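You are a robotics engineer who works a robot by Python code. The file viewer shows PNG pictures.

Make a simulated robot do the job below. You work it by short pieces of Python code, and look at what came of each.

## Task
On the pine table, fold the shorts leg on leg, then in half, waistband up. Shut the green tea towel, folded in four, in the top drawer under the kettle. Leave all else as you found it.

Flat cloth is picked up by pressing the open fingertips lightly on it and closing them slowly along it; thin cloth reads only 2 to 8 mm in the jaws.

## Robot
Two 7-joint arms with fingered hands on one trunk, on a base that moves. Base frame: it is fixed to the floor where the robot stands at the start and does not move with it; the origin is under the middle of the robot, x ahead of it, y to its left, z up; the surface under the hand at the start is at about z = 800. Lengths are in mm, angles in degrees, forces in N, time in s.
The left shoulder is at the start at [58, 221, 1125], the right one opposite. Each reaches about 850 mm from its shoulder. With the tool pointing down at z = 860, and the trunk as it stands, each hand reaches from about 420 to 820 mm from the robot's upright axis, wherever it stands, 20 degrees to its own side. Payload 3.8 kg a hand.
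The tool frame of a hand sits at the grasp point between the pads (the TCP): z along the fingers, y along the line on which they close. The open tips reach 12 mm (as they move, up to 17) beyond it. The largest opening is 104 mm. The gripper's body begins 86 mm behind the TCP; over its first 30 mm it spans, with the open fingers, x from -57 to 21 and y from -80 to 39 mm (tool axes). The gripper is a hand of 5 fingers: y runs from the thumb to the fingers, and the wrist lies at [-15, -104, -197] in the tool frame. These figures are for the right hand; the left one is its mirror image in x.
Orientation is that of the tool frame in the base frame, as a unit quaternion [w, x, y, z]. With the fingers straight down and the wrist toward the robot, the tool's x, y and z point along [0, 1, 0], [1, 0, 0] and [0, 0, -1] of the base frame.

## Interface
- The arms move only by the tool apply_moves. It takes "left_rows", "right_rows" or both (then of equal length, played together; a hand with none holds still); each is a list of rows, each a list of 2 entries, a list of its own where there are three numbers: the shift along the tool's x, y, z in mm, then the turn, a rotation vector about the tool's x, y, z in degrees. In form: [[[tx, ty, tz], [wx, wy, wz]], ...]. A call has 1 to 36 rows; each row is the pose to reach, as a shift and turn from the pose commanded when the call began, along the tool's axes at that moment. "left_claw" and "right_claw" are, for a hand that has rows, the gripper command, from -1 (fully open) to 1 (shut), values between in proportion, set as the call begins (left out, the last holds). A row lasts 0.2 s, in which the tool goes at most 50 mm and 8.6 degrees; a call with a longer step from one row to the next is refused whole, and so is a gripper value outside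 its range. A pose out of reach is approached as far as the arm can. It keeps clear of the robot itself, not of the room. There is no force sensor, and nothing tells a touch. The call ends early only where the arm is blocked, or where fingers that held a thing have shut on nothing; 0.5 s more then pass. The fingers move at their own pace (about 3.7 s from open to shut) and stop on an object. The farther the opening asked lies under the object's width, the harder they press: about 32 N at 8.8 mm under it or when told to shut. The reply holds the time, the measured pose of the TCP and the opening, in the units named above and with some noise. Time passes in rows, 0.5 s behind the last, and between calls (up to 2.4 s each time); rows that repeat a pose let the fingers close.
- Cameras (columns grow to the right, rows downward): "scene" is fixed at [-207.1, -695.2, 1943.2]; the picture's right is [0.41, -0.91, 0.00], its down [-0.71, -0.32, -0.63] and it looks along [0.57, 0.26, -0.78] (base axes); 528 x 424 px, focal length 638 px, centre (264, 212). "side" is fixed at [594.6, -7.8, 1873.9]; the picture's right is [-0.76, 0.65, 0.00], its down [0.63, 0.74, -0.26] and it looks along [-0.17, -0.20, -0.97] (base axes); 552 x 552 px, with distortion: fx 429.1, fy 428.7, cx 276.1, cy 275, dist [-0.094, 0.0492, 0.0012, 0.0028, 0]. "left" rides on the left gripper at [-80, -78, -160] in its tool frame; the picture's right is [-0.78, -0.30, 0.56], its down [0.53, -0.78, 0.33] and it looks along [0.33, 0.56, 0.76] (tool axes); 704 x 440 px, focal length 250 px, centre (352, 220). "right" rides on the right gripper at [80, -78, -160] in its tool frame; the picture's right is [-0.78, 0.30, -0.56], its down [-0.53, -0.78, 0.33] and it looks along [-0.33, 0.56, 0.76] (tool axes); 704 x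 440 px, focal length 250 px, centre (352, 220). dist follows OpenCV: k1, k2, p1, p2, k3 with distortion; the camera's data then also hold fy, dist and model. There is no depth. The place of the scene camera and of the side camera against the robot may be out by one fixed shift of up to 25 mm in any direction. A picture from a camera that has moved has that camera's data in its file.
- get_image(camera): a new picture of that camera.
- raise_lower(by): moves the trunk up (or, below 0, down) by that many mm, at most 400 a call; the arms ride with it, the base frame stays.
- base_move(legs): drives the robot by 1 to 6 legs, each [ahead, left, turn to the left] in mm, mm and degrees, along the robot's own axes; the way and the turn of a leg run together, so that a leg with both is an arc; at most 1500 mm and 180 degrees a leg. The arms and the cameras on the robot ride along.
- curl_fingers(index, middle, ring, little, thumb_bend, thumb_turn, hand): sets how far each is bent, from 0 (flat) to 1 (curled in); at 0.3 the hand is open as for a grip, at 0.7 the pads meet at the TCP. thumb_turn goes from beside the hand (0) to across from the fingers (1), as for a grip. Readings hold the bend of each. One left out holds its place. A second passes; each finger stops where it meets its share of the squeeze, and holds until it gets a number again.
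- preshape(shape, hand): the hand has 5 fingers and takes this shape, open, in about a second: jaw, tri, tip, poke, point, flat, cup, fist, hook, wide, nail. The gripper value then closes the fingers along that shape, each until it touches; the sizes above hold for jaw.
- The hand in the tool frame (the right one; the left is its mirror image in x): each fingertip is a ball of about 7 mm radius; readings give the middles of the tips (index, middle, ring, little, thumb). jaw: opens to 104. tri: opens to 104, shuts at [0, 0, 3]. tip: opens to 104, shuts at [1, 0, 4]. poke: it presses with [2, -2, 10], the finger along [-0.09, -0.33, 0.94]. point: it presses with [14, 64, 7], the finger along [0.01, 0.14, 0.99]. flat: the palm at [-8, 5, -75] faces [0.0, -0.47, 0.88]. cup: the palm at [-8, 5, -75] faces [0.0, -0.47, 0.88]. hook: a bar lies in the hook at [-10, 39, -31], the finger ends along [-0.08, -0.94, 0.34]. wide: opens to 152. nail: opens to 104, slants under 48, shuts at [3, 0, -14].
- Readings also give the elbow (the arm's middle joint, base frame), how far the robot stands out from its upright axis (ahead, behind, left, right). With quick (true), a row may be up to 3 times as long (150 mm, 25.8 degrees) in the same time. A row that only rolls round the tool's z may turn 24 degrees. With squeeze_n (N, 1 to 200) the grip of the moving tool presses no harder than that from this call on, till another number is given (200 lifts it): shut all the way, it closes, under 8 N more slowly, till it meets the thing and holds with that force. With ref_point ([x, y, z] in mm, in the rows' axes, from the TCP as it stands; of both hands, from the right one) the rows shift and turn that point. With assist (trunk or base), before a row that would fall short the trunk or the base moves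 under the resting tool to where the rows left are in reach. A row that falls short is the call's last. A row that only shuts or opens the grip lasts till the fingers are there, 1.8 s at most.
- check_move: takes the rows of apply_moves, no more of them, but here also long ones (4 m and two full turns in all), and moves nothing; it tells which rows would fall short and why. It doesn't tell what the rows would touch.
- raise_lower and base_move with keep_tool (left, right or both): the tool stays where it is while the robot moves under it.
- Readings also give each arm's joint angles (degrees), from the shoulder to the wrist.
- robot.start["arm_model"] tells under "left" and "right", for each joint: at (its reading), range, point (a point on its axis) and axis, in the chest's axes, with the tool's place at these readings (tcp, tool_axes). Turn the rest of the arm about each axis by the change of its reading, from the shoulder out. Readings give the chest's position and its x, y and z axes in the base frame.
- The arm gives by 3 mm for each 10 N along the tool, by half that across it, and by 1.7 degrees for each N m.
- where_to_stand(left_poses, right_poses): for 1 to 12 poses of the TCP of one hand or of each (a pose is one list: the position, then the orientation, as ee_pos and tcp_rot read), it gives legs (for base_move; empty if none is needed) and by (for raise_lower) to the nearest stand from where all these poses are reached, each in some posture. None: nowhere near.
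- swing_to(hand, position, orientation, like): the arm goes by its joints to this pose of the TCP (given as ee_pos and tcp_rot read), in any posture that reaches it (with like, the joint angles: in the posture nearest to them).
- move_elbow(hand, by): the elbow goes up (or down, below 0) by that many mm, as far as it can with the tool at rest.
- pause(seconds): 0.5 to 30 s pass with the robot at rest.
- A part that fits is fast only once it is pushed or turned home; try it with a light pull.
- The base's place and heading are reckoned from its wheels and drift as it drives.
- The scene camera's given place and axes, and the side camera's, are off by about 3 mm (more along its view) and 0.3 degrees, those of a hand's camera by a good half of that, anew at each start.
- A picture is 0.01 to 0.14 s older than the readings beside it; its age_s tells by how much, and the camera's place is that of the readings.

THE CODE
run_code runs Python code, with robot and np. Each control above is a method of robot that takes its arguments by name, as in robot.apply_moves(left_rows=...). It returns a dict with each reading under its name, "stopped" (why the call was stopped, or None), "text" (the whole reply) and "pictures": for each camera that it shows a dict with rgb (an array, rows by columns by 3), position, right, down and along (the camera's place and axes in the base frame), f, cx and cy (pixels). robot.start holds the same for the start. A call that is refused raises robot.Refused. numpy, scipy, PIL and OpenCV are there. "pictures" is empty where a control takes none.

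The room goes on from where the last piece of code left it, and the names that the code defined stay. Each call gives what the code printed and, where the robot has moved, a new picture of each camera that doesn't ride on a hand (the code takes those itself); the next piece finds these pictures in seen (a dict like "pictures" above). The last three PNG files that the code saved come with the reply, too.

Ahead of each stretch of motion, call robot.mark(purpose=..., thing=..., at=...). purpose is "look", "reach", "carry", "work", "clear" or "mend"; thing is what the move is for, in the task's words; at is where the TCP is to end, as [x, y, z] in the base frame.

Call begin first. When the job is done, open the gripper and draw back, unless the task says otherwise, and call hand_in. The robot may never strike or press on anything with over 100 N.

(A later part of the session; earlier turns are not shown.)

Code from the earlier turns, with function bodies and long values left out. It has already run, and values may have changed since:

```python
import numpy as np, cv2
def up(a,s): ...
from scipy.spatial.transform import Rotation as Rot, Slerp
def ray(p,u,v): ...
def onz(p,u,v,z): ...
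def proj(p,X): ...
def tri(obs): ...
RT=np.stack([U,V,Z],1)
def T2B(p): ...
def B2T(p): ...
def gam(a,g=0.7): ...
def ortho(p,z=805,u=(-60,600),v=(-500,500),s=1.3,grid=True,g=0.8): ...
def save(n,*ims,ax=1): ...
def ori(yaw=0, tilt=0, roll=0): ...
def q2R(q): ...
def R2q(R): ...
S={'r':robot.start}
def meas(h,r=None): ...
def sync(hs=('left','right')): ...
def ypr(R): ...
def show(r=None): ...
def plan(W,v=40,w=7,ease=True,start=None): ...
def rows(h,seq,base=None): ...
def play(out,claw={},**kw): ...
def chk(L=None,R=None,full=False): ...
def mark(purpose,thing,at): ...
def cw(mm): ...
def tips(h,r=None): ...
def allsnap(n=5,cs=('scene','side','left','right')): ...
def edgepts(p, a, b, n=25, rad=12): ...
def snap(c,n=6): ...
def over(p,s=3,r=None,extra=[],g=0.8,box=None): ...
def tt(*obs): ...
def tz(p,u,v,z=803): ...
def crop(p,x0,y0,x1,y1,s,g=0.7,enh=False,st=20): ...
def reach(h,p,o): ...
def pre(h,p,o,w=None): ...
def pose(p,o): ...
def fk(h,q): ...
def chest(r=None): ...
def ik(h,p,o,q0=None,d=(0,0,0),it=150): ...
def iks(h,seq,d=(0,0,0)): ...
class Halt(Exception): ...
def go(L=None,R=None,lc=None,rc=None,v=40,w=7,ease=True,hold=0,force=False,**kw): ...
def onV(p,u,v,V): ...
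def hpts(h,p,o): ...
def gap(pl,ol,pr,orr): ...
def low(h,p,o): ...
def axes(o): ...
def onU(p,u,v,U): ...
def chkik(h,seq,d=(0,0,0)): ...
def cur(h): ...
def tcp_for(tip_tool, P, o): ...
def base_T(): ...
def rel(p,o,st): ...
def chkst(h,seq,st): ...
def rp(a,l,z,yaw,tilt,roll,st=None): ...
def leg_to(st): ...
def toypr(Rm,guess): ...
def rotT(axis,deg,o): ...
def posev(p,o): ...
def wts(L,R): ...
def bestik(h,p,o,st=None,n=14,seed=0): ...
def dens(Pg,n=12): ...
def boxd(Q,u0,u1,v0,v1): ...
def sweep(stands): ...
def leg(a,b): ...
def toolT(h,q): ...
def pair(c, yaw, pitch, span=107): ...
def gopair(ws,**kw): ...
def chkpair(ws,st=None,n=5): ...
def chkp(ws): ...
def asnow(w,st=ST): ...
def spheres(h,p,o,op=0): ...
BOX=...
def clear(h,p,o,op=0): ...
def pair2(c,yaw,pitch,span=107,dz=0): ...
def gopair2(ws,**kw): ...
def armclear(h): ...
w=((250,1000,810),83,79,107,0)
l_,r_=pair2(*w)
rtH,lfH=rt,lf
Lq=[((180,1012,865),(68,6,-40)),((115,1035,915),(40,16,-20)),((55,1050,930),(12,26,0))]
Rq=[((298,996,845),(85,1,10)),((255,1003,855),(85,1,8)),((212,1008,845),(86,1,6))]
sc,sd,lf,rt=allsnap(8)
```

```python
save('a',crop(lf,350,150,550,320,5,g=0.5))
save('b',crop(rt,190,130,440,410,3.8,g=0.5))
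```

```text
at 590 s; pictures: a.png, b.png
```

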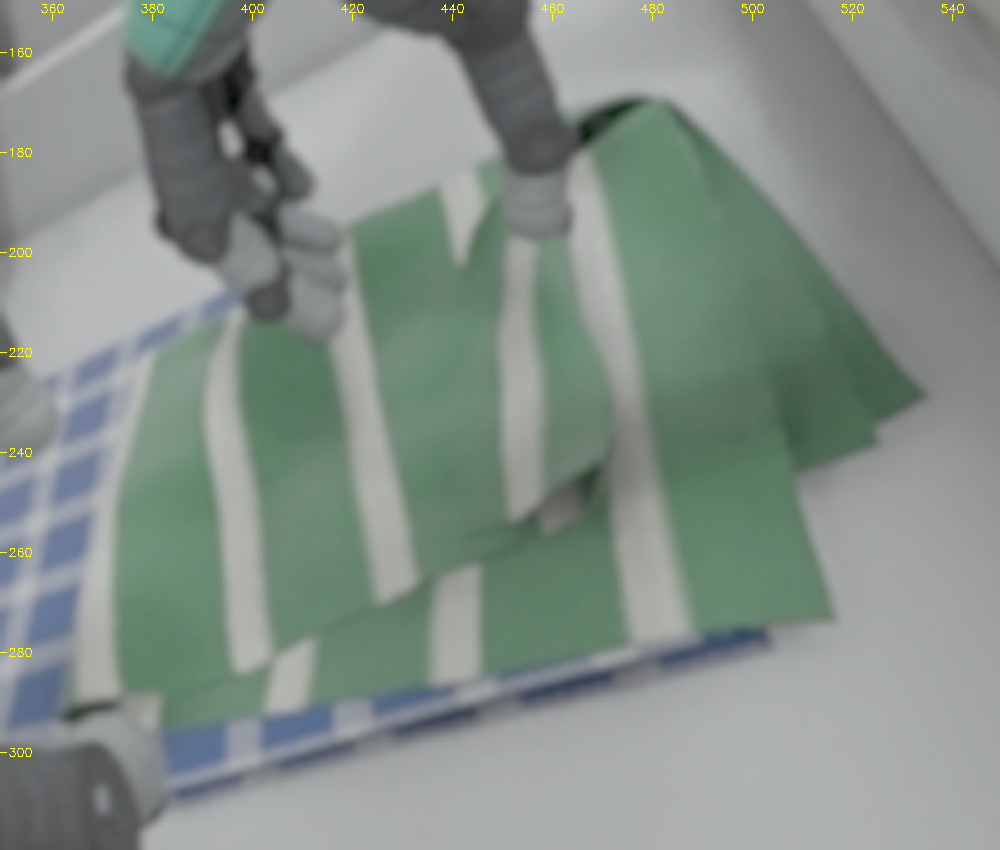

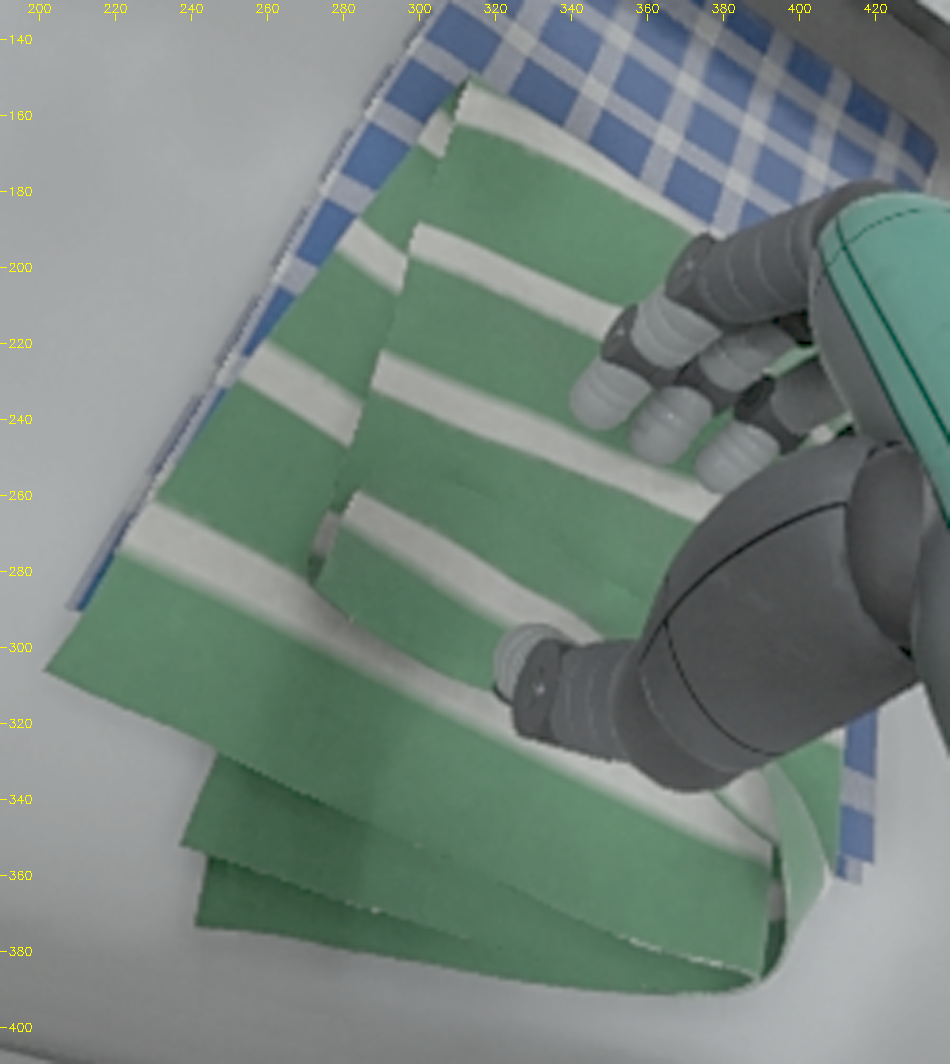

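```python
for nm_,a_,b_ in [('inner s1 L',(226,268),(481.5,277)),('inner s2 L',(257,224),(440,286.5)),('outer s3 L',(289,227),(429,268)),('outer s4 L',(298.5,193),(400,283)),('cuff stripe L',(281.5,262.5),(454,252.5)),('cuff fold L',(273,283),(471,241)),('under stripe L',(274.5,271),(461,254)),('inner corner',(201.5,305.5),(516.5,273.5)),('base corner',(241,373.5),(535,228.5)),('base corner2',(237,352),(525.5,237.5)),('fold near',(390,387),(482,169.5)),('inner s1 R',(392,354),(466,179)),('far corner',(314,150),(362,292))]:
    print(nm_,tt((rt,*a_),(lf,*b_)))
print('cuff edge',[np.round(tz(rt,u,v,770)) for u,v in [(300,253),(320,261),(350,283),(360,293)]])
```

```text
inner s1 L (array([130.4, 997.8, 771.3]), [3.9, 3.9])
inner s2 L (array([ 135.8, 1050.4,  767.9]), [4.1, 4.1])
outer s3 L (array([ 165.7, 1059.8,  773.6]), [4.3, 4.3])
outer s4 L (array([ 160.5, 1109.6,  767.9]), [5.2, 5.2])
cuff stripe L (array([ 172.2, 1019.4,  779.6]), [4.6, 4.6])
cuff fold L (array([170.6, 994. , 791.3]), [3.0, 3.0])
under stripe L (array([ 169.8, 1011.6,  775.1]), [5.3, 5.3])
inner corner (array([127.5, 963.8, 764.8]), [3.3, 3.3])
base corner (array([178.1, 926.7, 767.6]), [3.4, 3.4])
base corner2 (array([168.5, 939.7, 768.9]), [3.4, 3.4])
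fold near (array([302.5, 947.1, 792.8]), [4.4, 4.4])
inner s1 R (array([303.4, 973.8, 788.9]), [4.1, 4.1])
far corner (array([ 154.7, 1170.3,  781.5]), [5.4, 5.4])
cuff edge [array([ 187., 1035.,  770.]), array([ 210., 1036.,  770.]), array([ 250., 1026.,  770.]), array([ 264., 1020.,  770.])]
at 590 s; pictures: none, as the robot has not moved
```

```python
for nm_,a_,b_ in [('cuff stripe L',(192,200.5),(281.5,262.5)),('inner s2 L',(167,161),(257,224)),('inner corner',(86,244.5),(201.5,305.5)),('base corner',(129,321),(241,373.5)),('far corner',(247,90),(314,150)),('outer s3 L',(207,170),(289,227)),('inner s2 R',(201,182),(283,242))]:
    print(nm_,tt((rtH,*a_),(rt,*b_)))
for p,o in [((200,1022,786),(80,-10,4)),((200,975,786),(80,-12,4)),((200,960,800),(80,-12,4))]:
    print(p,clear('right',p,o,20),bestik('right',p,o,n=4))
chk(None,[((200,1030,800),(80,-10,4)),((200,1022,786),(80,-10,4)),((200,975,786),(80,-12,4)),((200,960,800),(80,-12,4))])
```

```text
cuff stripe L (array([ 171.7, 1014.7,  779.8]), [0.2, 0.2])
inner s2 L (array([ 135.8, 1042.5,  775.3]), [0.1, 0.1])
inner corner (array([127.4, 960.8, 763.5]), [0.2, 0.2])
base corner (array([178.8, 923.3, 763.4]), [0.2, 0.2])
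far corner (array([ 153.6, 1156.2,  788. ]), [0.1, 0.1])
outer s3 L (array([ 164.9, 1053. ,  773.9]), [1.7, 1.7])
inner s2 R (array([ 166.1, 1037.9,  772.2]), [0.3, 0.3])
(200, 1022, 786) {'floor': (5, 'ring')} ([66, 54, -71, 104, 59, -61, 32], 0.0, 34)
(200, 975, 786) {'front': (25, 'heel'), 'fwall': (23, 'thb'), 'floor': (4, 'ring')} ([48, 57, -52, 112, 56, -68, 28], 0.0, 27)
(200, 960, 800) {'front': (16, 'thb'), 'fwall': (20, 'thb'), 'floor': (18, 'ring')} ([66, 65, -72, 116, 62, -61, 34], 0.0, 24)
right 5 every row is in reach
right fingertips at the last pose, as now bent (base frame): [[924.0, 636.0, 791.0], [938.0, 626.0, 790.0], [952.0, 617.0, 793.0], [967.0, 612.0, 803.0], [896.0, 585.0, 804.0]]
at 590 s; pictures: scene, side
```

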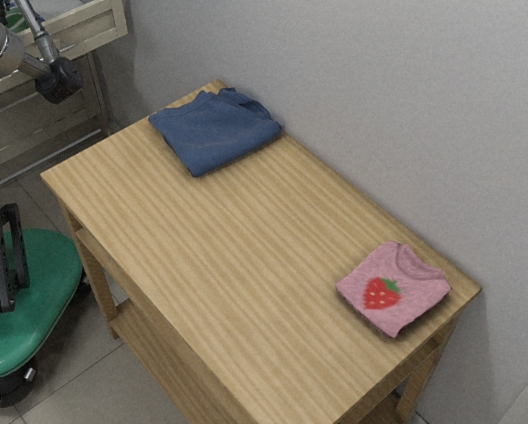

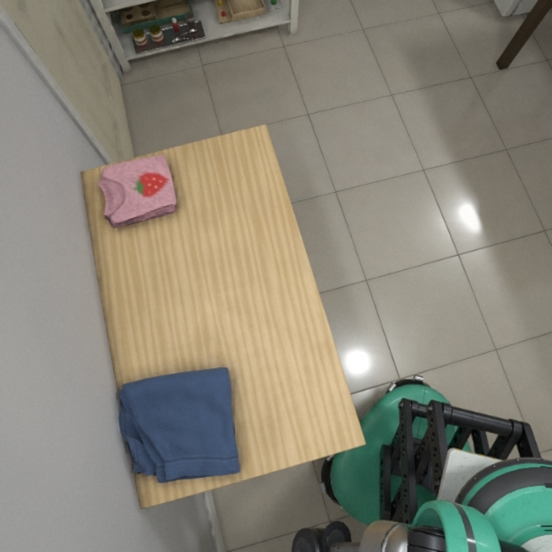

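```python
o=(84,-12,3)
seq1=[((198,1042,812),(85,-8,4)),((195,1040,789),o)]
seq2=[((195,1000,787.5),o),((195,962,786),o)]
for p,o_ in seq1+seq2: print(p,clear('right',p,o_,0))
mark('mend','green tea towel',(195,962,786))
r=go(None,seq1[:1],rc=1,v=7)
r=go(None,seq1[1:]+seq2,v=9)
show()
print(np.round([B2T(t) for t in tips('right')]))
sc,sd,lf,rt=allsnap(6)
save('a',crop(lf,350,130,570,320,4.5,g=0.5))
save('b',crop(rt,150,80,440,400,3.2,g=0.5))
```

```text
(198, 1042, 812) {'floor': (33, 'ring')}
(195, 1040, 789) {'floor': (10, 'ring')}
(195, 1000, 787.5) {'floor': (8, 'ring')}
(195, 962, 786) {'front': (16, 'heel'), 'fwall': (15, 'thb'), 'floor': (7, 'ring')}
t 595.1 stopped None base [420.8, 507.6, 35.1] chest [434.5, 514.9, 1134.8]
  left [  53.4 1049.9  930.2] [12.1 26.1 -0.2] cmd [  55. 1050.  930.] w 44.9 J [58.2, 46.8, -61.1, 128.5, 36.4, -47.0, 33.4] elb [-446. 1069.  996.]
  right [193.7 962.3 786.5] [ 83.7 -12.1   2.9] cmd [195. 962. 786.] w 0.0 J [21.8, 32.1, -16.2, 114.9, 38.2, -89.0, 5.6] elb [184. 591. 889.]
[[187. 963. 784.]
 [205. 961. 782.]
 [221. 959. 785.]
 [236. 962. 796.]
 [196. 964. 786.]]
at 599 s; pictures: scene, side, a.png, b.png
```

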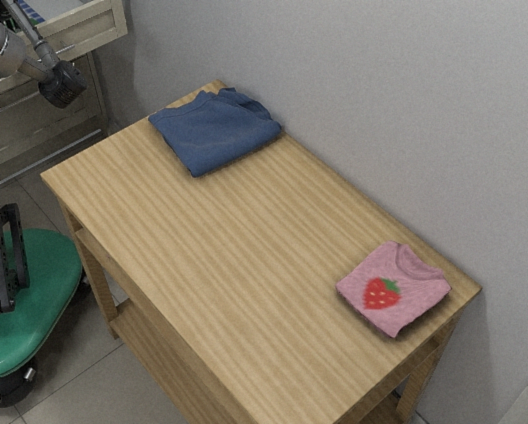

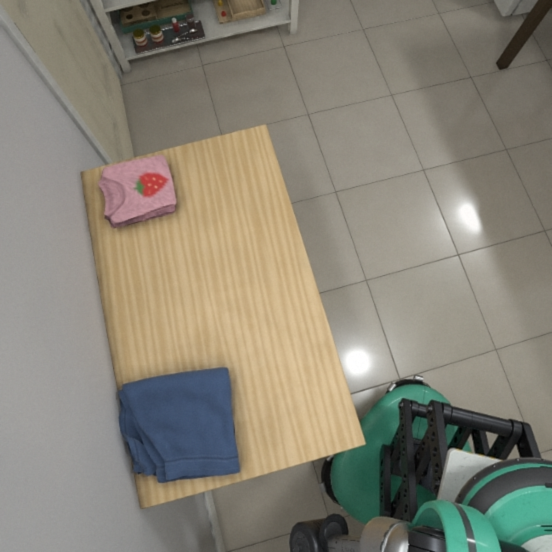

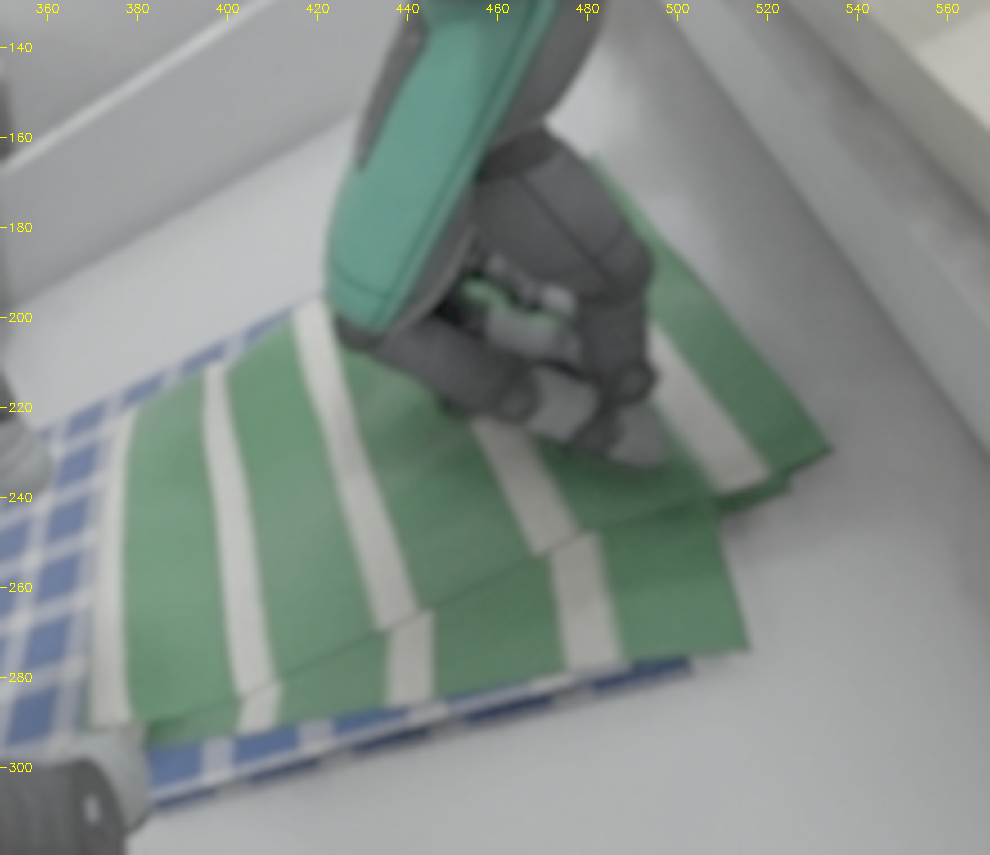

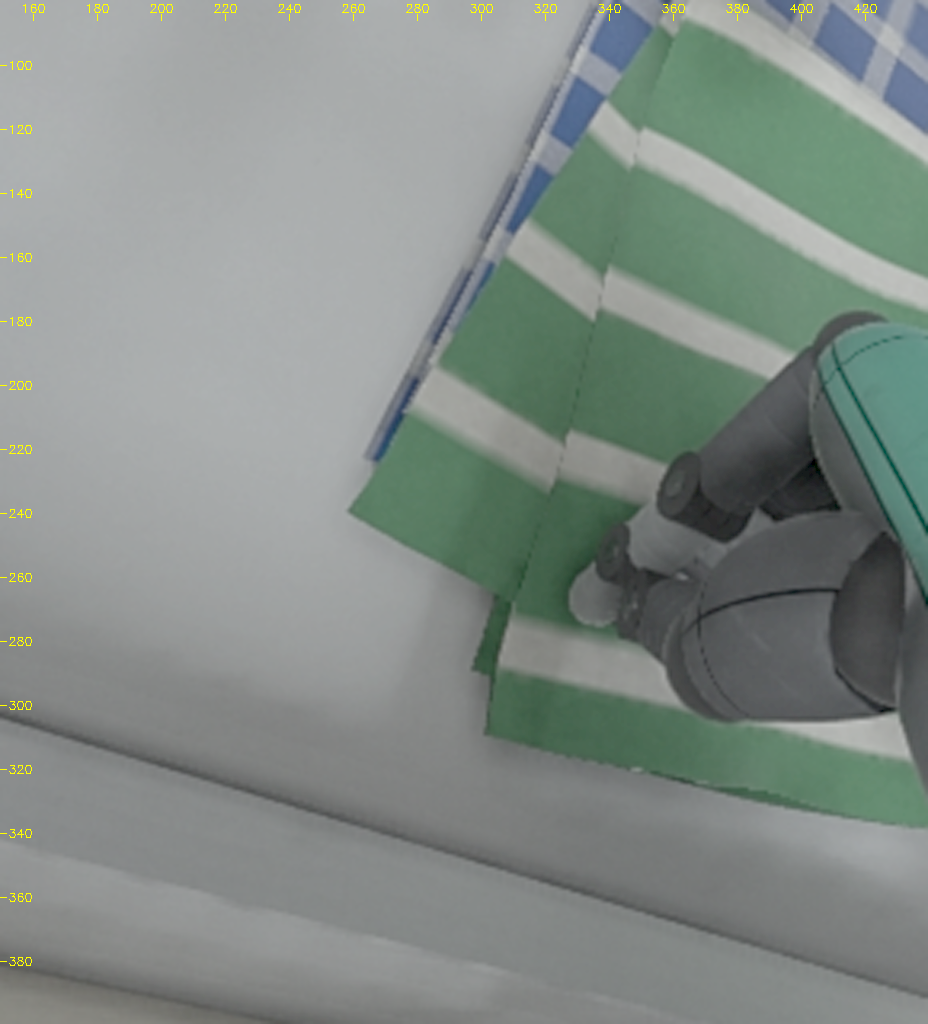

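```python
print('inner corner',tz(rt,258,238.5,763.5),'top corner',tz(rt,301,308.5,765),'blue corner',tz(rt,264,223,763),'wall foot',tz(rt,150,303,763),tz(rt,440,390,763))
res_=[]
for yaw in (45,60,75,90):
  for tilt in (-10,-20,-28):
    for roll in (0,-15):
        o=(yaw,tilt,roll); c=[clear('right',p,o,0) for p in [(134,968,772),(158,944,772)]]
        m=min([v[0] for d in c for k_,v in d.items() if k_!='floor']+[45])
        if m>=12:
            q=bestik('right',(158,944,772),o,n=2)
            print(o,m,q,gap(np.array((55,1050,930.)),(12,26,0),np.array((134,968,772.)),o))
```

```text
inner corner [126.8 959.7 763.5] top corner [177.5 922.7 765. ] blue corner [125.8 972.5 763. ] wall foot [ 85.7 898.1 763. ] [335.1 893.4 763. ]
(45, -20, -15) 23 ([95, 45, -109, 113, 59, -83, 83], 0.1, 12) (-7, 'th', 'cam')
(45, -28, 0) 18 ([84, 55, -95, 112, 66, -75, 76], 0.0, 20) (-11, 'pipI', 'cam')
(45, -28, -15) 26 ([105, 40, -119, 107, 74, -75, 77], 0.0, 20) (-27, 'th', 'cam')
(60, -20, -15) 16 ([100, 45, -115, 116, 58, -75, 72], 0.0, 20) (16, 'thb', 'cam')
(60, -28, 0) 18 ([79, 54, -89, 111, 65, -75, 60], 0.0, 20) (0, 'pipI', 'cam')
(60, -28, -15) 25 ([98, 44, -112, 110, 67, -77, 63], 0.0, 18) (2, 'th', 'cam')
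(75, -28, 0) 17 ([79, 54, -89, 110, 67, -74, 44], 0.0, 21) (19, 'pipI', 'cam')
(75, -28, -15) 19 ([96, 45, -110, 112, 64, -75, 50], 0.0, 20) (10, 'knI', 'wr')
(90, -28, 0) 16 ([73, 53, -82, 110, 67, -75, 27], 0.0, 20) (39, 'pipI', 'cam')
(90, -28, -15) 14 ([90, 48, -103, 114, 60, -75, 34], 0.0, 20) (18, 'knI', 'wr')
at 599 s; pictures: none, as the robot has not moved
```

```python
oP=(72,-25,-10)
print([clear('right',p,oP,0) for p in [(134,968,772),(158,944,772)]])
Lq=[((-10,1062,932),(4,33,0)),((-75,1072,932),(-3,38,0))]
Rq=[((185,966,815),(81,-15,0)),((140,972,815),oP)]
chk(Lq+[Lq[-1]]*2,Rq+[((134,968,772),oP),((158,944,772),oP)])
print(gap(np.array(Lq[-1][0],float),Lq[-1][1],np.array((134,968,772.)),oP))
mark('mend','green tea towel',(140,972,815))
r=go(Lq,Rq,v=22)
r=robot.preshape(shape='poke',hand='right'); S['r']=r
show()
print(np.round([B2T(t) for t in tips('right')],1))
sc,sd,lf,rt=allsnap(6)
save('b',rt['rgb'],lf['rgb'],ax=0)
```

```text
[{'fwall': (39, 'thb'), 'floor': (-3, 'ring')}, {'front': (24, 'heel'), 'fwall': (16, 'thb'), 'floor': (-3, 'ring')}]
left 6 every row is in reach
left fingertips at the last pose, as now bent (base frame): [[730.0, 810.0, 947.0], [738.0, 825.0, 947.0], [743.0, 840.0, 950.0], [745.0, 856.0, 961.0], [691.0, 837.0, 912.0]]
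right 6 every row is in reach
right fingertips at the last pose, as now bent (base frame): [[862.0, 614.0, 770.0], [879.0, 605.0, 769.0], [890.0, 596.0, 777.0], [905.0, 593.0, 789.0], [872.0, 614.0, 772.0]]
(89, 'pipI', 'cam')
t 605.1 stopped None base [420.8, 507.6, 35.1] chest [434.4, 515.1, 1134.8]
  left [ -76.2 1072.2  932.5] [-2.8 38.1 -0.2] cmd [ -75. 1072.  932.] w 44.9 J [43.4, 82.8, -53.3, 131.7, 141.6, -14.8, -71.7] elb [-589. 1007. 1089.]
  right [138.6 972.3 816.2] [ 71.9 -25.  -10.1] cmd [140. 972. 815.] w 0.0 J [37.5, 22.7, -33.9, 112.1, 24.1, -112.9, 21.4] elb [175. 676. 897.]
[[139.5 975.3 809.1]
 [144.6 987.4 858.1]
 [158.4 983.6 869.2]
 [170.7 981.4 875. ]
 [126.7 993.8 848.9]]
at 605 s; pictures: scene, side, b.png
```

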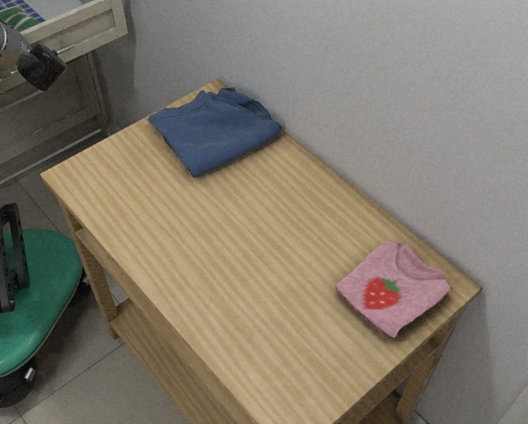

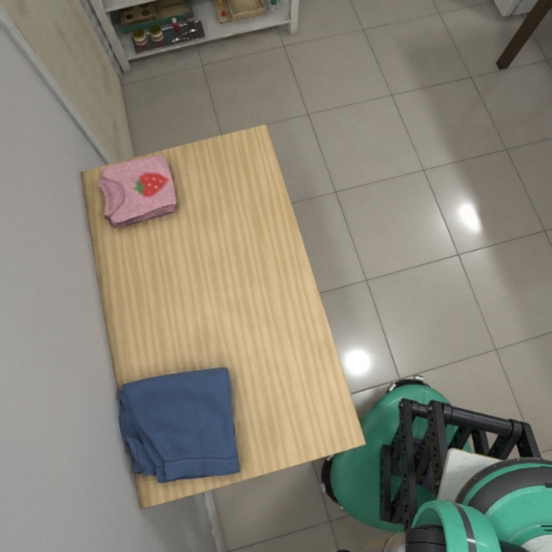

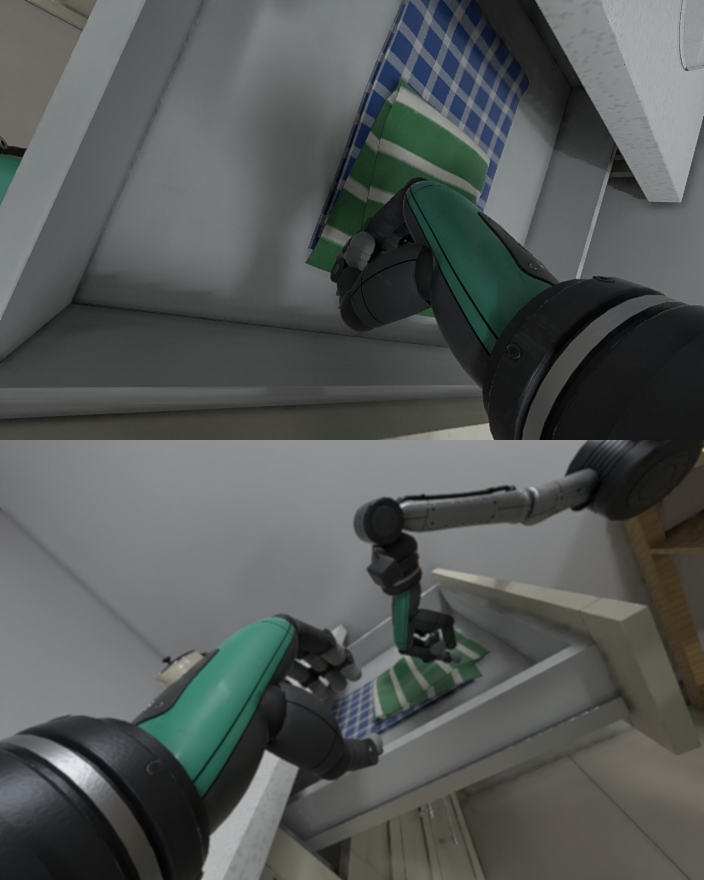

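```python
print(tz(rt,306,263,763.5))
mark('mend','green tea towel',(160,941,775))
r=go(None,[((135.5,963.5,775),oP)],v=10)
print(np.round(B2T(tips('right')[0]),1))
sc,sd,lf,rt=allsnap(3); im0=crop(rt,260,180,420,360,4,g=0.5)
r=go(None,[((160,941,775),oP)],v=6)
show()
print(np.round(B2T(tips('right')[0]),1))
sc,sd,lf,rt=allsnap(4)
save('a',im0,crop(rt,260,180,420,360,4,g=0.5))
save('b',crop(lf,350,150,530,300,5,g=0.5))
```

```text
[128.4 957.7 763.5]
[131.4 962.8 773.6]
t 608.6 stopped None base [420.8, 507.6, 35.1] chest [434.3, 515.1, 1134.8]
  left [ -76.5 1072.2  932.5] [-2.8 38.1 -0.2] cmd [ -75. 1072.  932.] w 44.9 J [43.4, 82.8, -53.3, 131.6, 141.6, -14.8, -71.7] elb [-589. 1007. 1089.]
  right [158.1 941.8 777.1] [ 71.9 -24.9 -10.1] cmd [160. 941. 775.] w 0.0 J [29.6, 28.8, -31.6, 114.9, 24.4, -106.2, 20.0] elb [182. 630. 890.]
[155.6 941.6 774. ]
at 609 s; pictures: scene, side, a.png, b.png
```

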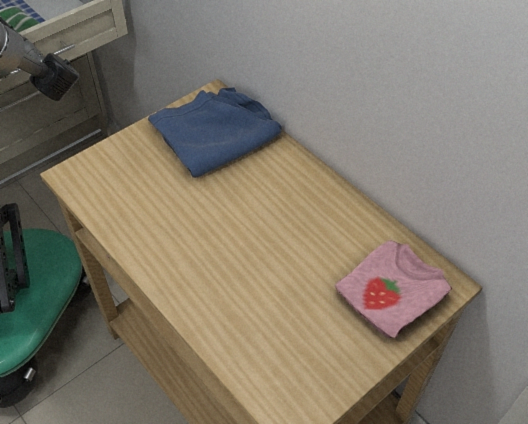

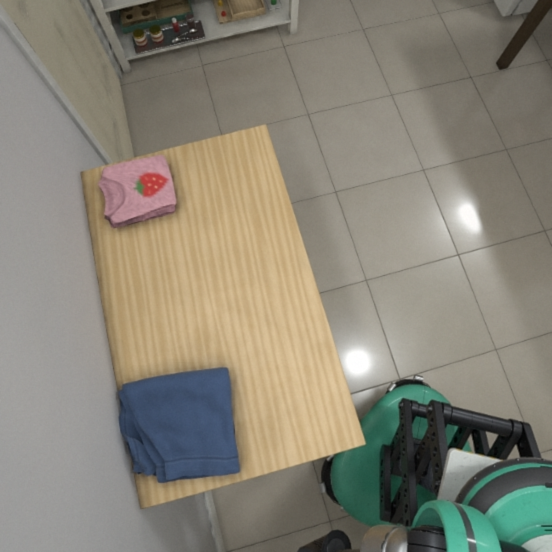

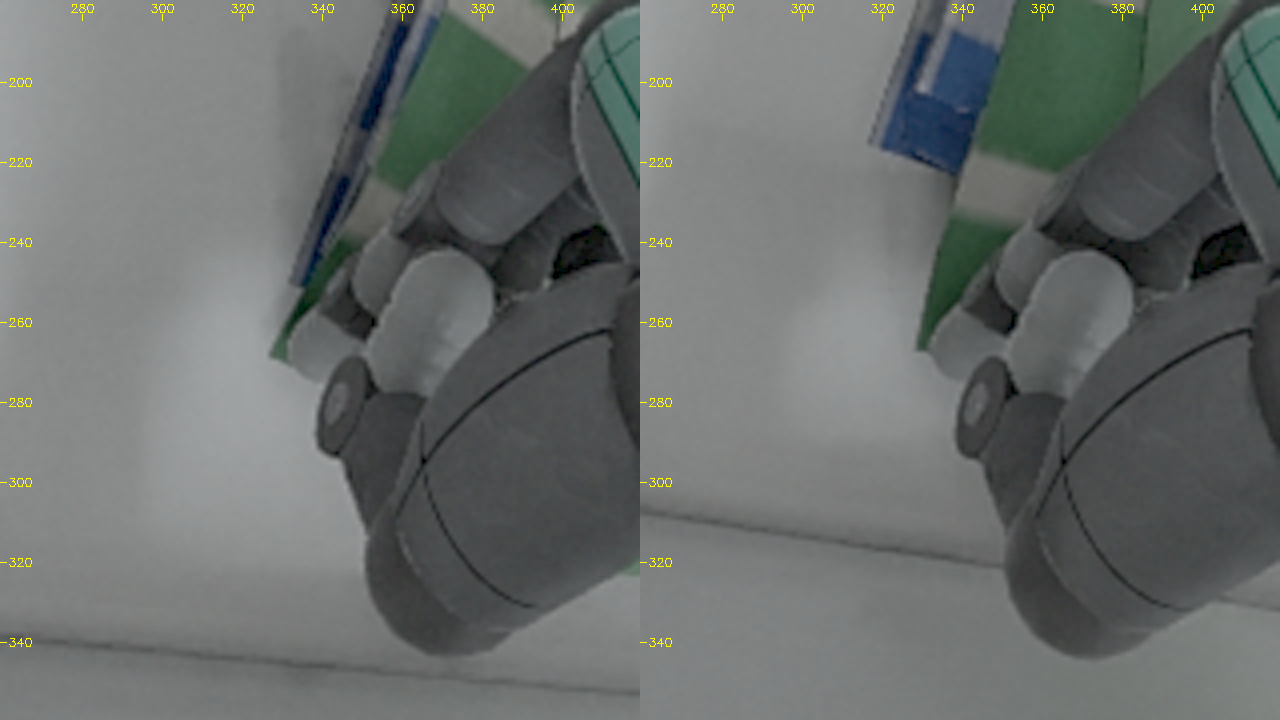

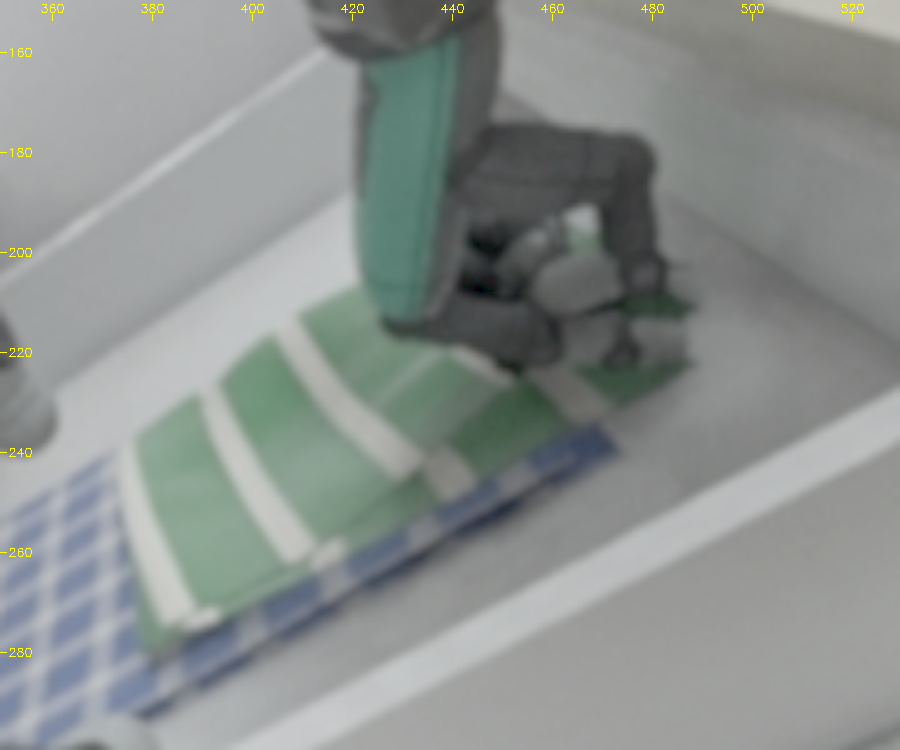

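```python
seq=[((163,945,812),(73,-22,-8)),((215,958,875),(80,-3,0)),((275,950,925),(86,26,0))]
for p,o_ in seq: print(clear('right',p,o_,60))
chk(None,seq+[((285,860,925),(88,52,0)),((280,790,880),(86,62,0)),((255,785,812),(84,66,0)),((250,836,804),(84,66,0))])
mark('clear','green tea towel',(275,950,925))
r=go(None,seq,v=28)
show()
sc,sd,lf,rt=allsnap(8); rtJ=rt
save('b',rt['rgb'],lf['rgb'],ax=0)
save('a',crop(rt,40,130,420,440,2.8,g=0.5))
```

```text
{'front': (15, 'thb'), 'fwall': (5, 'th'), 'floor': (25, 'ring')}
{'front': (27, 'th'), 'fwall': (31, 'th')}
{'front': (36, 'th')}
right 19 every row is in reach
right fingertips at the last pose, as now bent (base frame): [[907.0, 480.0, 803.0], [892.0, 434.0, 820.0], [901.0, 418.0, 821.0], [908.0, 406.0, 822.0], [882.0, 446.0, 818.0]]
t 611.0 stopped None base [420.8, 507.6, 35.1] chest [434.7, 514.8, 1134.6]
  left [ -76.3 1072.1  932.5] [-2.8 38.1 -0.2] cmd [ -75. 1072.  932.] w 44.9 J [43.4, 82.8, -53.2, 131.7, 141.6, -14.8, -71.7] elb [-589. 1007. 1089.]
  right [273.7 950.  925.6] [85.9 26.   0.1] cmd [275. 950. 925.] w 0.0 J [3.8, 31.6, 18.0, 128.9, 57.8, -65.1, -15.6] elb [155. 517. 883.]
at 611 s; pictures: scene, side, b.png, a.png
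```

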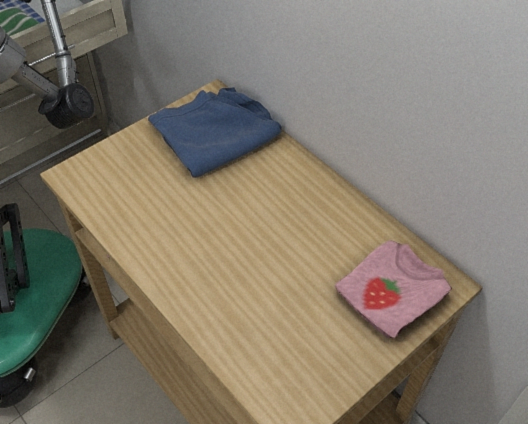

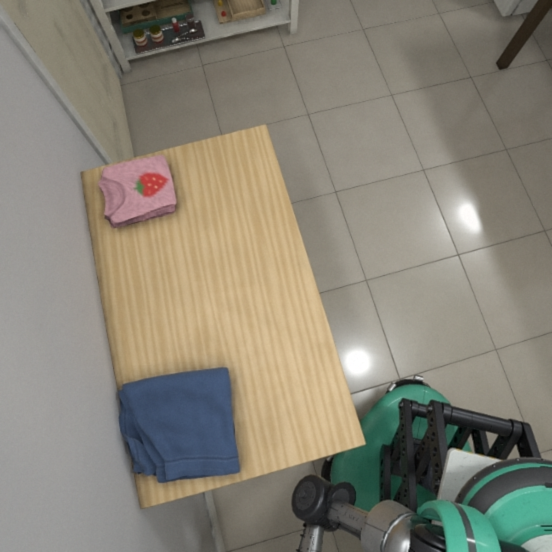

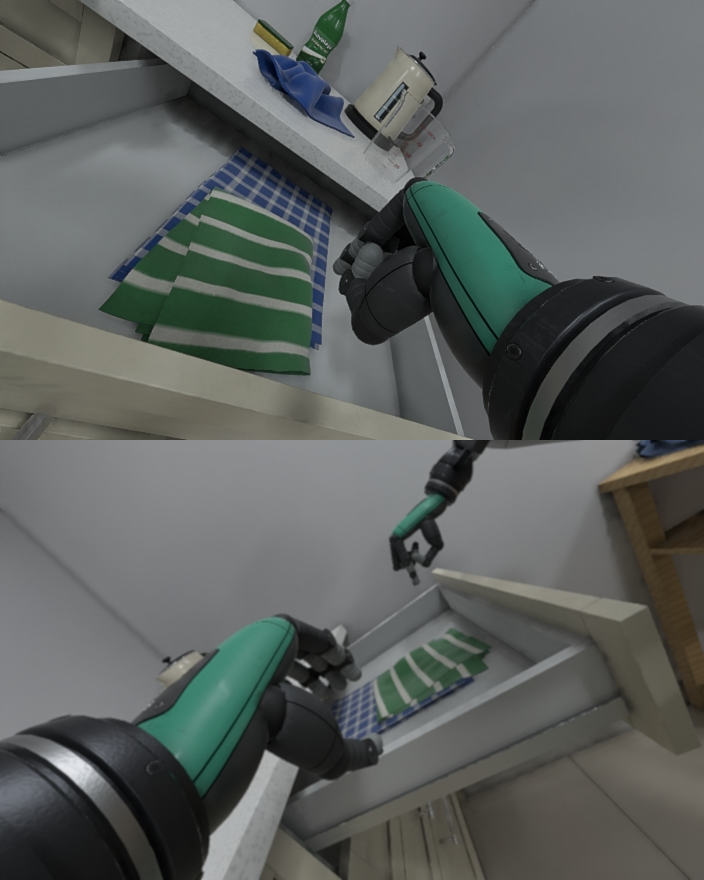

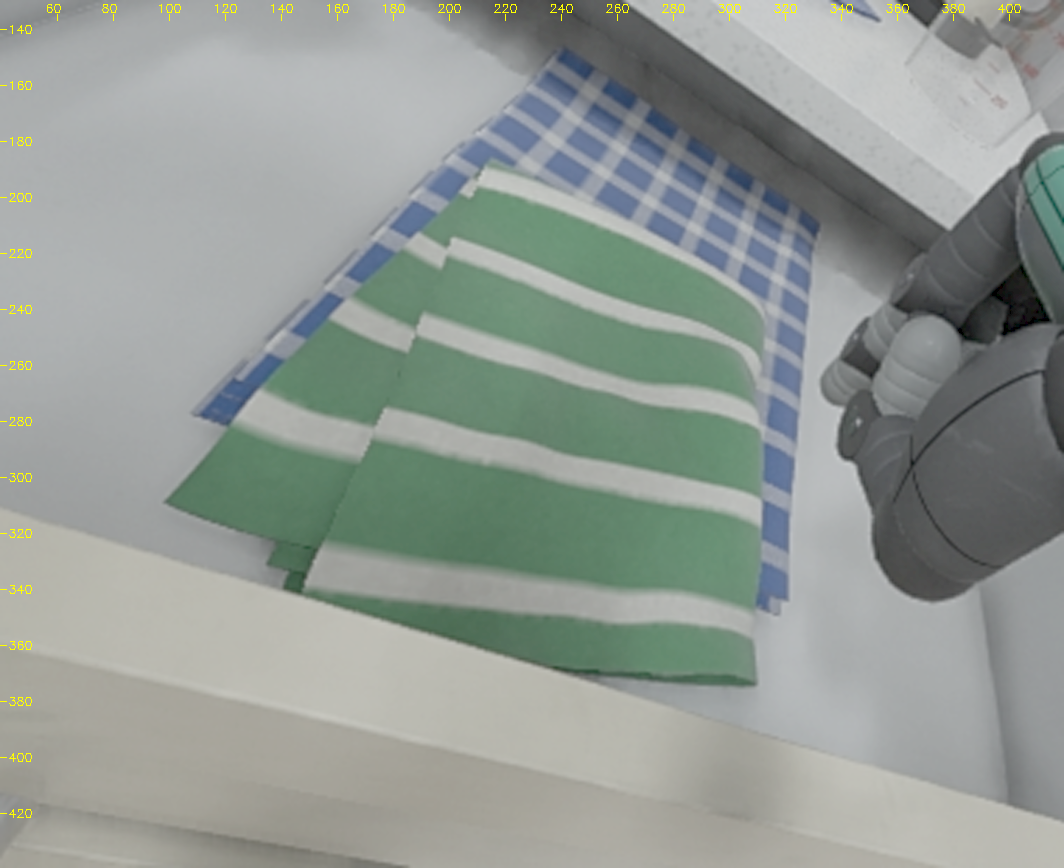

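```python
print([np.round(tz(rt,u,v,z)[:2]) for u,v,z in [(98,309,764),(135,332,764),(141,340,764),(148,340,768),(214,186,785),(311,240,785),(309,374,772)]],'blue',[np.round(tz(rt,u,v,765)[:2]) for u,v in [(108,277),(318,349),(332,211),(241,146)]])
def simik(h,q,seq,start,n=12,verbose=True):
    q=np.array(q,float); cp,cR=chest(); p0,R0_=np.array(start[0],float),ori(*start[1]); out=[]
    for p1,o1 in seq:
        R1=ori(*o1); rv=Rot.from_matrix(R1@R0_.T).as_rotvec()
        for s in np.linspace(0,1,n+1)[1:]:
            pc=cR.T@(T2B(p0+(np.array(p1,float)-p0)*s)-cp); Rc=cR.T@RT@Rot.from_rotvec(rv*s).as_matrix()@R0_
            for it in range(6):
                f=fk(h,q); e=np.r_[pc-f[0],Rot.from_matrix(Rc@f[1].T).as_rotvec()*200]
                Jm=np.array([np.r_[np.cross(f[2][i],f[0]-f[3][i]),f[2][i]*200] for i in range(7)]).T
                q=q+np.degrees(Jm.T@np.linalg.solve(Jm@Jm.T+25*np.eye(6),e))
        el=B2T(cp+cR@fk(h,q)[3][3]); out.append((np.round(q),np.round(el)))
        if verbose: print('  ',p1,np.round(q),np.round(el))
        p0,R0_=np.array(p1,float),R1
    return out
print('calibration'); simik('right',[29.6,28.8,-31.6,114.9,24.4,-106.2,20],seq,((158,942,777),oP))
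nxt=[((285,860,925),(88,52,0)),((280,790,880),(86,62,0)),((255,785,812),(84,66,0)),((250,836,804),(84,66,0)),((254,1020,804),(82,72,0)),((256,1207,804),(78,80,0))]
print('as it stands'); simik('right',S['r']['right_joint angles'],nxt,((274,950,925),(86,26,0)));
```

```text
[array([138., 947.]), array([171., 938.]), array([178., 933.]), array([183., 933.]), array([ 147., 1140.]), array([ 312., 1139.]), array([341., 942.])] blue [array([127., 975.]), array([355., 977.]), array([ 365., 1298.]), array([ 134., 1324.])]
calibration
   (163, 945, 812) [  31.   29.  -28.  119.   27. -108.   20.] [188. 632. 895.]
   (215, 958, 875) [ 23.  35.  -8. 125.  40. -92.  10.] [201. 584. 902.]
   (275, 950, 925) [  4.  32.  18. 129.  58. -64. -16.] [158. 514. 885.]
as it stands
   (285, 860, 925) [-15.  11.  41. 128.  99. -57. -62.] [ 28. 473. 862.]
   (280, 790, 880) [-19.  -2.  49. 120. 117. -69. -85.] [-39. 483. 862.]
   (255, 785, 812) [ -19.  -10.   47.  110.  120.  -75. -100.] [-71. 506. 862.]
   (250, 836, 804) [ -15.  -11.   42.  109.  115.  -70. -102.] [-70. 529. 855.]
   (254, 1020, 804) [   6.  -16.   30.   92.  106.  -58. -113.] [-37. 636. 842.]
   (256, 1207, 804) [  41.  -15.   36.   42.  116.  -59. -148.] [ 47. 772. 897.]
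at 611 s; pictures: none, as the robot has not moved
```

```python
def selfmove(h,q,dz):
    q=np.array(q,float); cp,cR=chest(); f0=fk(h,q); ez=lambda q:(cp+cR@fk(h,q)[3][3])[2]; z1=ez(q)+dz
    for it in range(3000):
        f=fk(h,q); Jm=np.array([np.r_[np.cross(f[2][i],f[0]-f[3][i]),f[2][i]*200] for i in range(7)]).T
        nv=np.linalg.svd(Jm)[2][-1]
        if (ez(q+nv*0.1)-ez(q))*np.sign(dz)<0: nv=-nv
        e=np.r_[f0[0]-f[0],Rot.from_matrix(f0[1]@f[1].T).as_rotvec()*200]
        q=q+nv*0.4+np.degrees(np.linalg.pinv(Jm)@e)
        if (ez(q)-z1)*np.sign(dz)>0: break
    return q
for dz in (80,130,180,230):
    q=selfmove('right',S['r']['right_joint angles'],dz); print('raise',dz,np.round(q))
    simik('right',q,nxt,((274,950,925),(86,26,0)))
```

```text
raise 80 [ -6.  55.  16. 129.  64. -46.  -3.]
   (285, 860, 925) [-25.  23.  38. 128. 110. -44. -66.] [ 59. 417. 899.]
   (280, 790, 880) [-27.   5.  44. 120. 126. -60. -90.] [-24. 438. 883.]
   (255, 785, 812) [ -25.   -3.   41.  110.  128.  -68. -105.] [-59. 466. 875.]
   (250, 836, 804) [ -21.   -4.   35.  109.  123.  -63. -106.] [-53. 487. 864.]
   (254, 1020, 804) [   3.   -9.   22.   92.  116.  -52. -116.] [-18. 606. 837.]
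   (256, 1207, 804) [  39.  -13.   28.   42.  124.  -57. -150.] [ 53. 764. 892.]
raise 130 [-12.  66.  17. 129.  65. -37.   4.]
   (285, 860, 925) [-29.  26.  37. 128. 115. -40. -69.] [ 70. 402. 914.]
   (280, 790, 880) [-29.   8.  43. 120. 129. -58. -92.] [-18. 426. 891.]
   (255, 785, 812) [ -27.   -1.   39.  110.  131.  -66. -107.] [-53. 454. 880.]
   (250, 836, 804) [ -23.   -2.   34.  109.  126.  -61. -108.] [-47. 476. 867.]
   (254, 1020, 804) [   2.   -6.   20.   92.  119.  -50. -118.] [-11. 597. 836.]
   (256, 1207, 804) [  39.  -12.   26.   42.  127.  -57. -151.] [ 55. 762. 891.]
raise 180 [-24.  76.  25. 129.  64. -28.  12.]
   (285, 860, 925) [-31.  29.  37. 128. 118. -37. -71.] [ 78. 393. 926.]
   (280, 790, 880) [-31.   9.  42. 120. 132. -56. -94.] [-13. 416. 897.]
   (255, 785, 812) [ -29.    1.   38.  110.  133.  -64. -109.] [-49. 445. 884.]
   (250, 836, 804) [ -24.    0.   32.  109.  129.  -59. -109.] [-42. 467. 870.]
   (254, 1020, 804) [   1.   -5.   18.   92.  122.  -48. -119.] [ -5. 590. 836.]
   (256, 1207, 804) [  38.  -12.   24.   42.  129.  -56. -151.] [ 57. 760. 890.]
raise 230 [-65.  84.  61. 129.  60. -19.  23.]
   (285, 860, 925) [-108.   68.   78.  128.   59.   35.   12.] [ 218.  386. 1161.]
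   (280, 790, 880) [-111.   71.   61.  120.   57.   63.    4.] [ 223.  390. 1153.]
   (255, 785, 812) [-113.   88.   48.  110.   67.   81.  -10.] [ 266.  447. 1105.]
   (250, 836, 804) [-111.   95.   50.  109.   73.   78.  -14.] [ 280.  477. 1086.]
   (254, 1020, 804) [-110.  123.   60.   92.   92.   75.  -19.] [ 290.  608. 1028.]
   (256, 1207, 804) [-114.  161.   69.   42.  100.   72.   -8.] [191. 761. 963.]
at 611 s; pictures: none, as the robot has not moved
```

```python
A=((220,965,945),(78,70,0))
o1=simik('right',S['r']['right_joint angles'],[A],((274,950,925),(86,26,0)))
nxt=[((225,850,925),(78,70,0)),((226,792,870),(78,70,0)),((224,788,808),(78,70,0)),((222,836,804),(78,70,0)),((224,1020,804),(78,75,0)),((226,1207,804),(77,80,0))]
for dz in (150,200,250):
    q=selfmove('right',o1[0][0],dz); print('raise',dz,np.round(q))
    simik('right',q,nxt,A)
BOX['bar']=((143,355),(823,837),(797,811))
for p,o_ in [A]+nxt[:3]: print(p,clear('right',p,o_,44))
```

```text
(220, 965, 945) [-16.   3.  13. 131. 105. -26. -89.] [-18. 497. 854.]
raise 150 [ -19.   65.   -8.  131.  264.  -36. -219.]
   (225, 850, 925) [ -69.   61.   27.  134.  241.  -49. -195.] [ 179.  358. 1078.]
   (226, 792, 870) [ -74.   62.   21.  125.  232.  -62. -190.] [ 176.  354. 1085.]
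   (224, 788, 808) [ -54.   63.   -2.  113.  230.  -68. -190.] [ 186.  373. 1042.]
   (222, 836, 804) [ -40.   60.  -10.  112.  230.  -60. -192.] [ 181.  386. 1008.]
   (224, 1020, 804) [   3.   39.  -29.   95.  223.  -43. -192.] [160. 506. 890.]
   (226, 1207, 804) [  38.   12.  -41.   48.  214.  -50. -185.] [132. 710. 886.]
raise 200 [  -6.   78.  -25.  131.  272.  -49. -219.]
   (225, 850, 925) [ -18.  108.  -41.  134.  268.  -85. -206.] [ 285.  495. 1180.]
   (226, 792, 870) [ -24.  100.  -46.  125.  257.  -91. -204.] [ 282.  475. 1142.]
   (224, 788, 808) [ -24.   84.  -44.  112.  248.  -84. -201.] [ 257.  439. 1073.]
   (222, 836, 804) [ -18.   77.  -41.  112.  247.  -74. -202.] [ 246.  436. 1043.]
   (224, 1020, 804) [  11.   47.  -44.   95.  239.  -50. -200.] [202. 518. 916.]
   (226, 1207, 804) [  42.   16.  -53.   48.  229.  -53. -189.] [151. 713. 897.]
raise 250 [  91.   84. -126.  131.  279.  -61. -218.]
   (225, 850, 925) [  83.  105. -132.  134.  254.  -63. -202.] [ 233.  399. 1125.]
   (226, 792, 870) [  78.  101. -141.  125.  247.  -77. -199.] [ 241.  409. 1121.]
   (224, 788, 808) [  74.   82. -147.  112.  256.  -93. -204.] [ 281.  483. 1083.]
   (222, 836, 804) [  75.   76. -144.  112.  262.  -91. -206.] [ 290.  515. 1070.]
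   (224, 1020, 804) [  75.   50. -130.   95.  282.  -87. -207.] [ 285.  644. 1027.]
   (226, 1207, 804) [  70.   18. -120.   48.  291.  -76. -194.] [192. 771. 975.]
(220, 965, 945) {'front': (15, 'thb')}
(225, 850, 925) {'front': (19, 'th')}
(226, 792, 870) {'bar': (41, 'th')}
(224, 788, 808) {'bar': (32, 'ring')}
at 611 s; pictures: none, as the robot has not moved
```

```python
def selfpath(h,q,dz):
    qs=[np.array(q,float)]
    for k in range(int(abs(dz)//10)): qs.append(selfmove(h,qs[-1],10*np.sign(dz)*0.9))
    return np.array(qs)
import io,contextlib
nxt=[((270,870,928),(84,54,0)),((262,797,872),(83,62,0)),((245,790,808),(82,66,0)),((240,836,804),(82,66,0)),((242,1020,804),(80,74,0)),((244,1207,804),(77,80,0))]
for A in [((250,985,930),(82,30,0)),((240,1000,930),(78,33,0)),((255,1010,930),(84,36,0)),((250,1000,930),(72,36,0)),((270,1020,930),(78,36,0))]:
    o1=simik('right',S['r']['right_joint angles'],[A],((274,950,925),(86,26,0)),verbose=False)
    qs=selfpath('right',o1[0][0],330)
    print(A,'start',o1[0][0]); 
    for k in (14,20,26,32): print('     ',k,np.round(qs[k]),np.round(toolT('right',qs[k])[2]))
```

```text
((250, 985, 930), (82, 30, 0)) start [  6.  27.  10. 131.  45. -61.  -9.]
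      14 [  1.  65.   1. 131.  43. -36.  24.] [ 247.  470. 1001.]
      20 [  3.  77.  -5. 131.  37. -29.  40.] [ 270.  469. 1058.]
      26 [ 50.  88. -56. 131.  24. -23.  60.] [ 282.  477. 1113.]
      32 [ 163.   79. -173.  131.    5.  -21.   88.] [ 287.  494. 1168.]
((240, 1000, 930), (78, 33, 0)) start [  6.  22.   6. 133.  35. -58.  -5.]
      14 [  7.  63.  -8. 133.  27. -38.  38.] [247. 484. 989.]
      20 [ 15.  75. -19. 133.  19. -33.  56.] [ 273.  484. 1045.]
      26 [ 59.  84. -67. 133.   9. -31.  75.] [ 288.  493. 1101.]
      32 [ 141.   79. -151.  133.   -3.  -30.   96.] [ 294.  510. 1155.]
((255, 1010, 930), (84, 36, 0)) start [  7.  24.   9. 126.  48. -54. -16.]
      14 [  6.  64.  -6. 126.  41. -28.  23.] [249. 481. 994.]
      20 [ 14.  76. -19. 126.  27. -21.  46.] [ 273.  481. 1050.]
      26 [ 66.  85. -75. 126.   5. -18.  77.] [ 288.  492. 1104.]
      32 [ 143.   78. -157.  126.  -20.  -20.  110.] [ 294.  512. 1159.]
((250, 1000, 930), (72, 36, 0)) start [  4.  17.   6. 134.  26. -55.  -3.]
      14 [  5.  61.  -9. 134.  13. -40.  48.] [242. 482. 981.]
      20 [ 14.  73. -20. 134.   6. -38.  67.] [ 270.  484. 1038.]
      26 [ 53.  83. -62. 134.  -2. -38.  84.] [ 287.  494. 1093.]
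      32 [ 133.   79. -146.  134.   -9.  -39.  101.] [ 295.  513. 1148.]
((270, 1020, 930), (78, 36, 0)) start [  9.  22.   7. 126.  39. -53. -10.]
      14 [ 11.  63. -11. 126.  28. -31.  36.] [252. 493. 990.]
      20 [ 22.  74. -26. 126.  16. -27.  58.] [ 276.  493. 1045.]
      26 [ 69.  82. -78. 126.   1. -25.  82.] [ 291.  502. 1100.]
      32 [ 134.   77. -147.  126.  -14.  -27.  106.] [ 297.  521. 1155.]
at 611 s; pictures: none, as the robot has not moved
```

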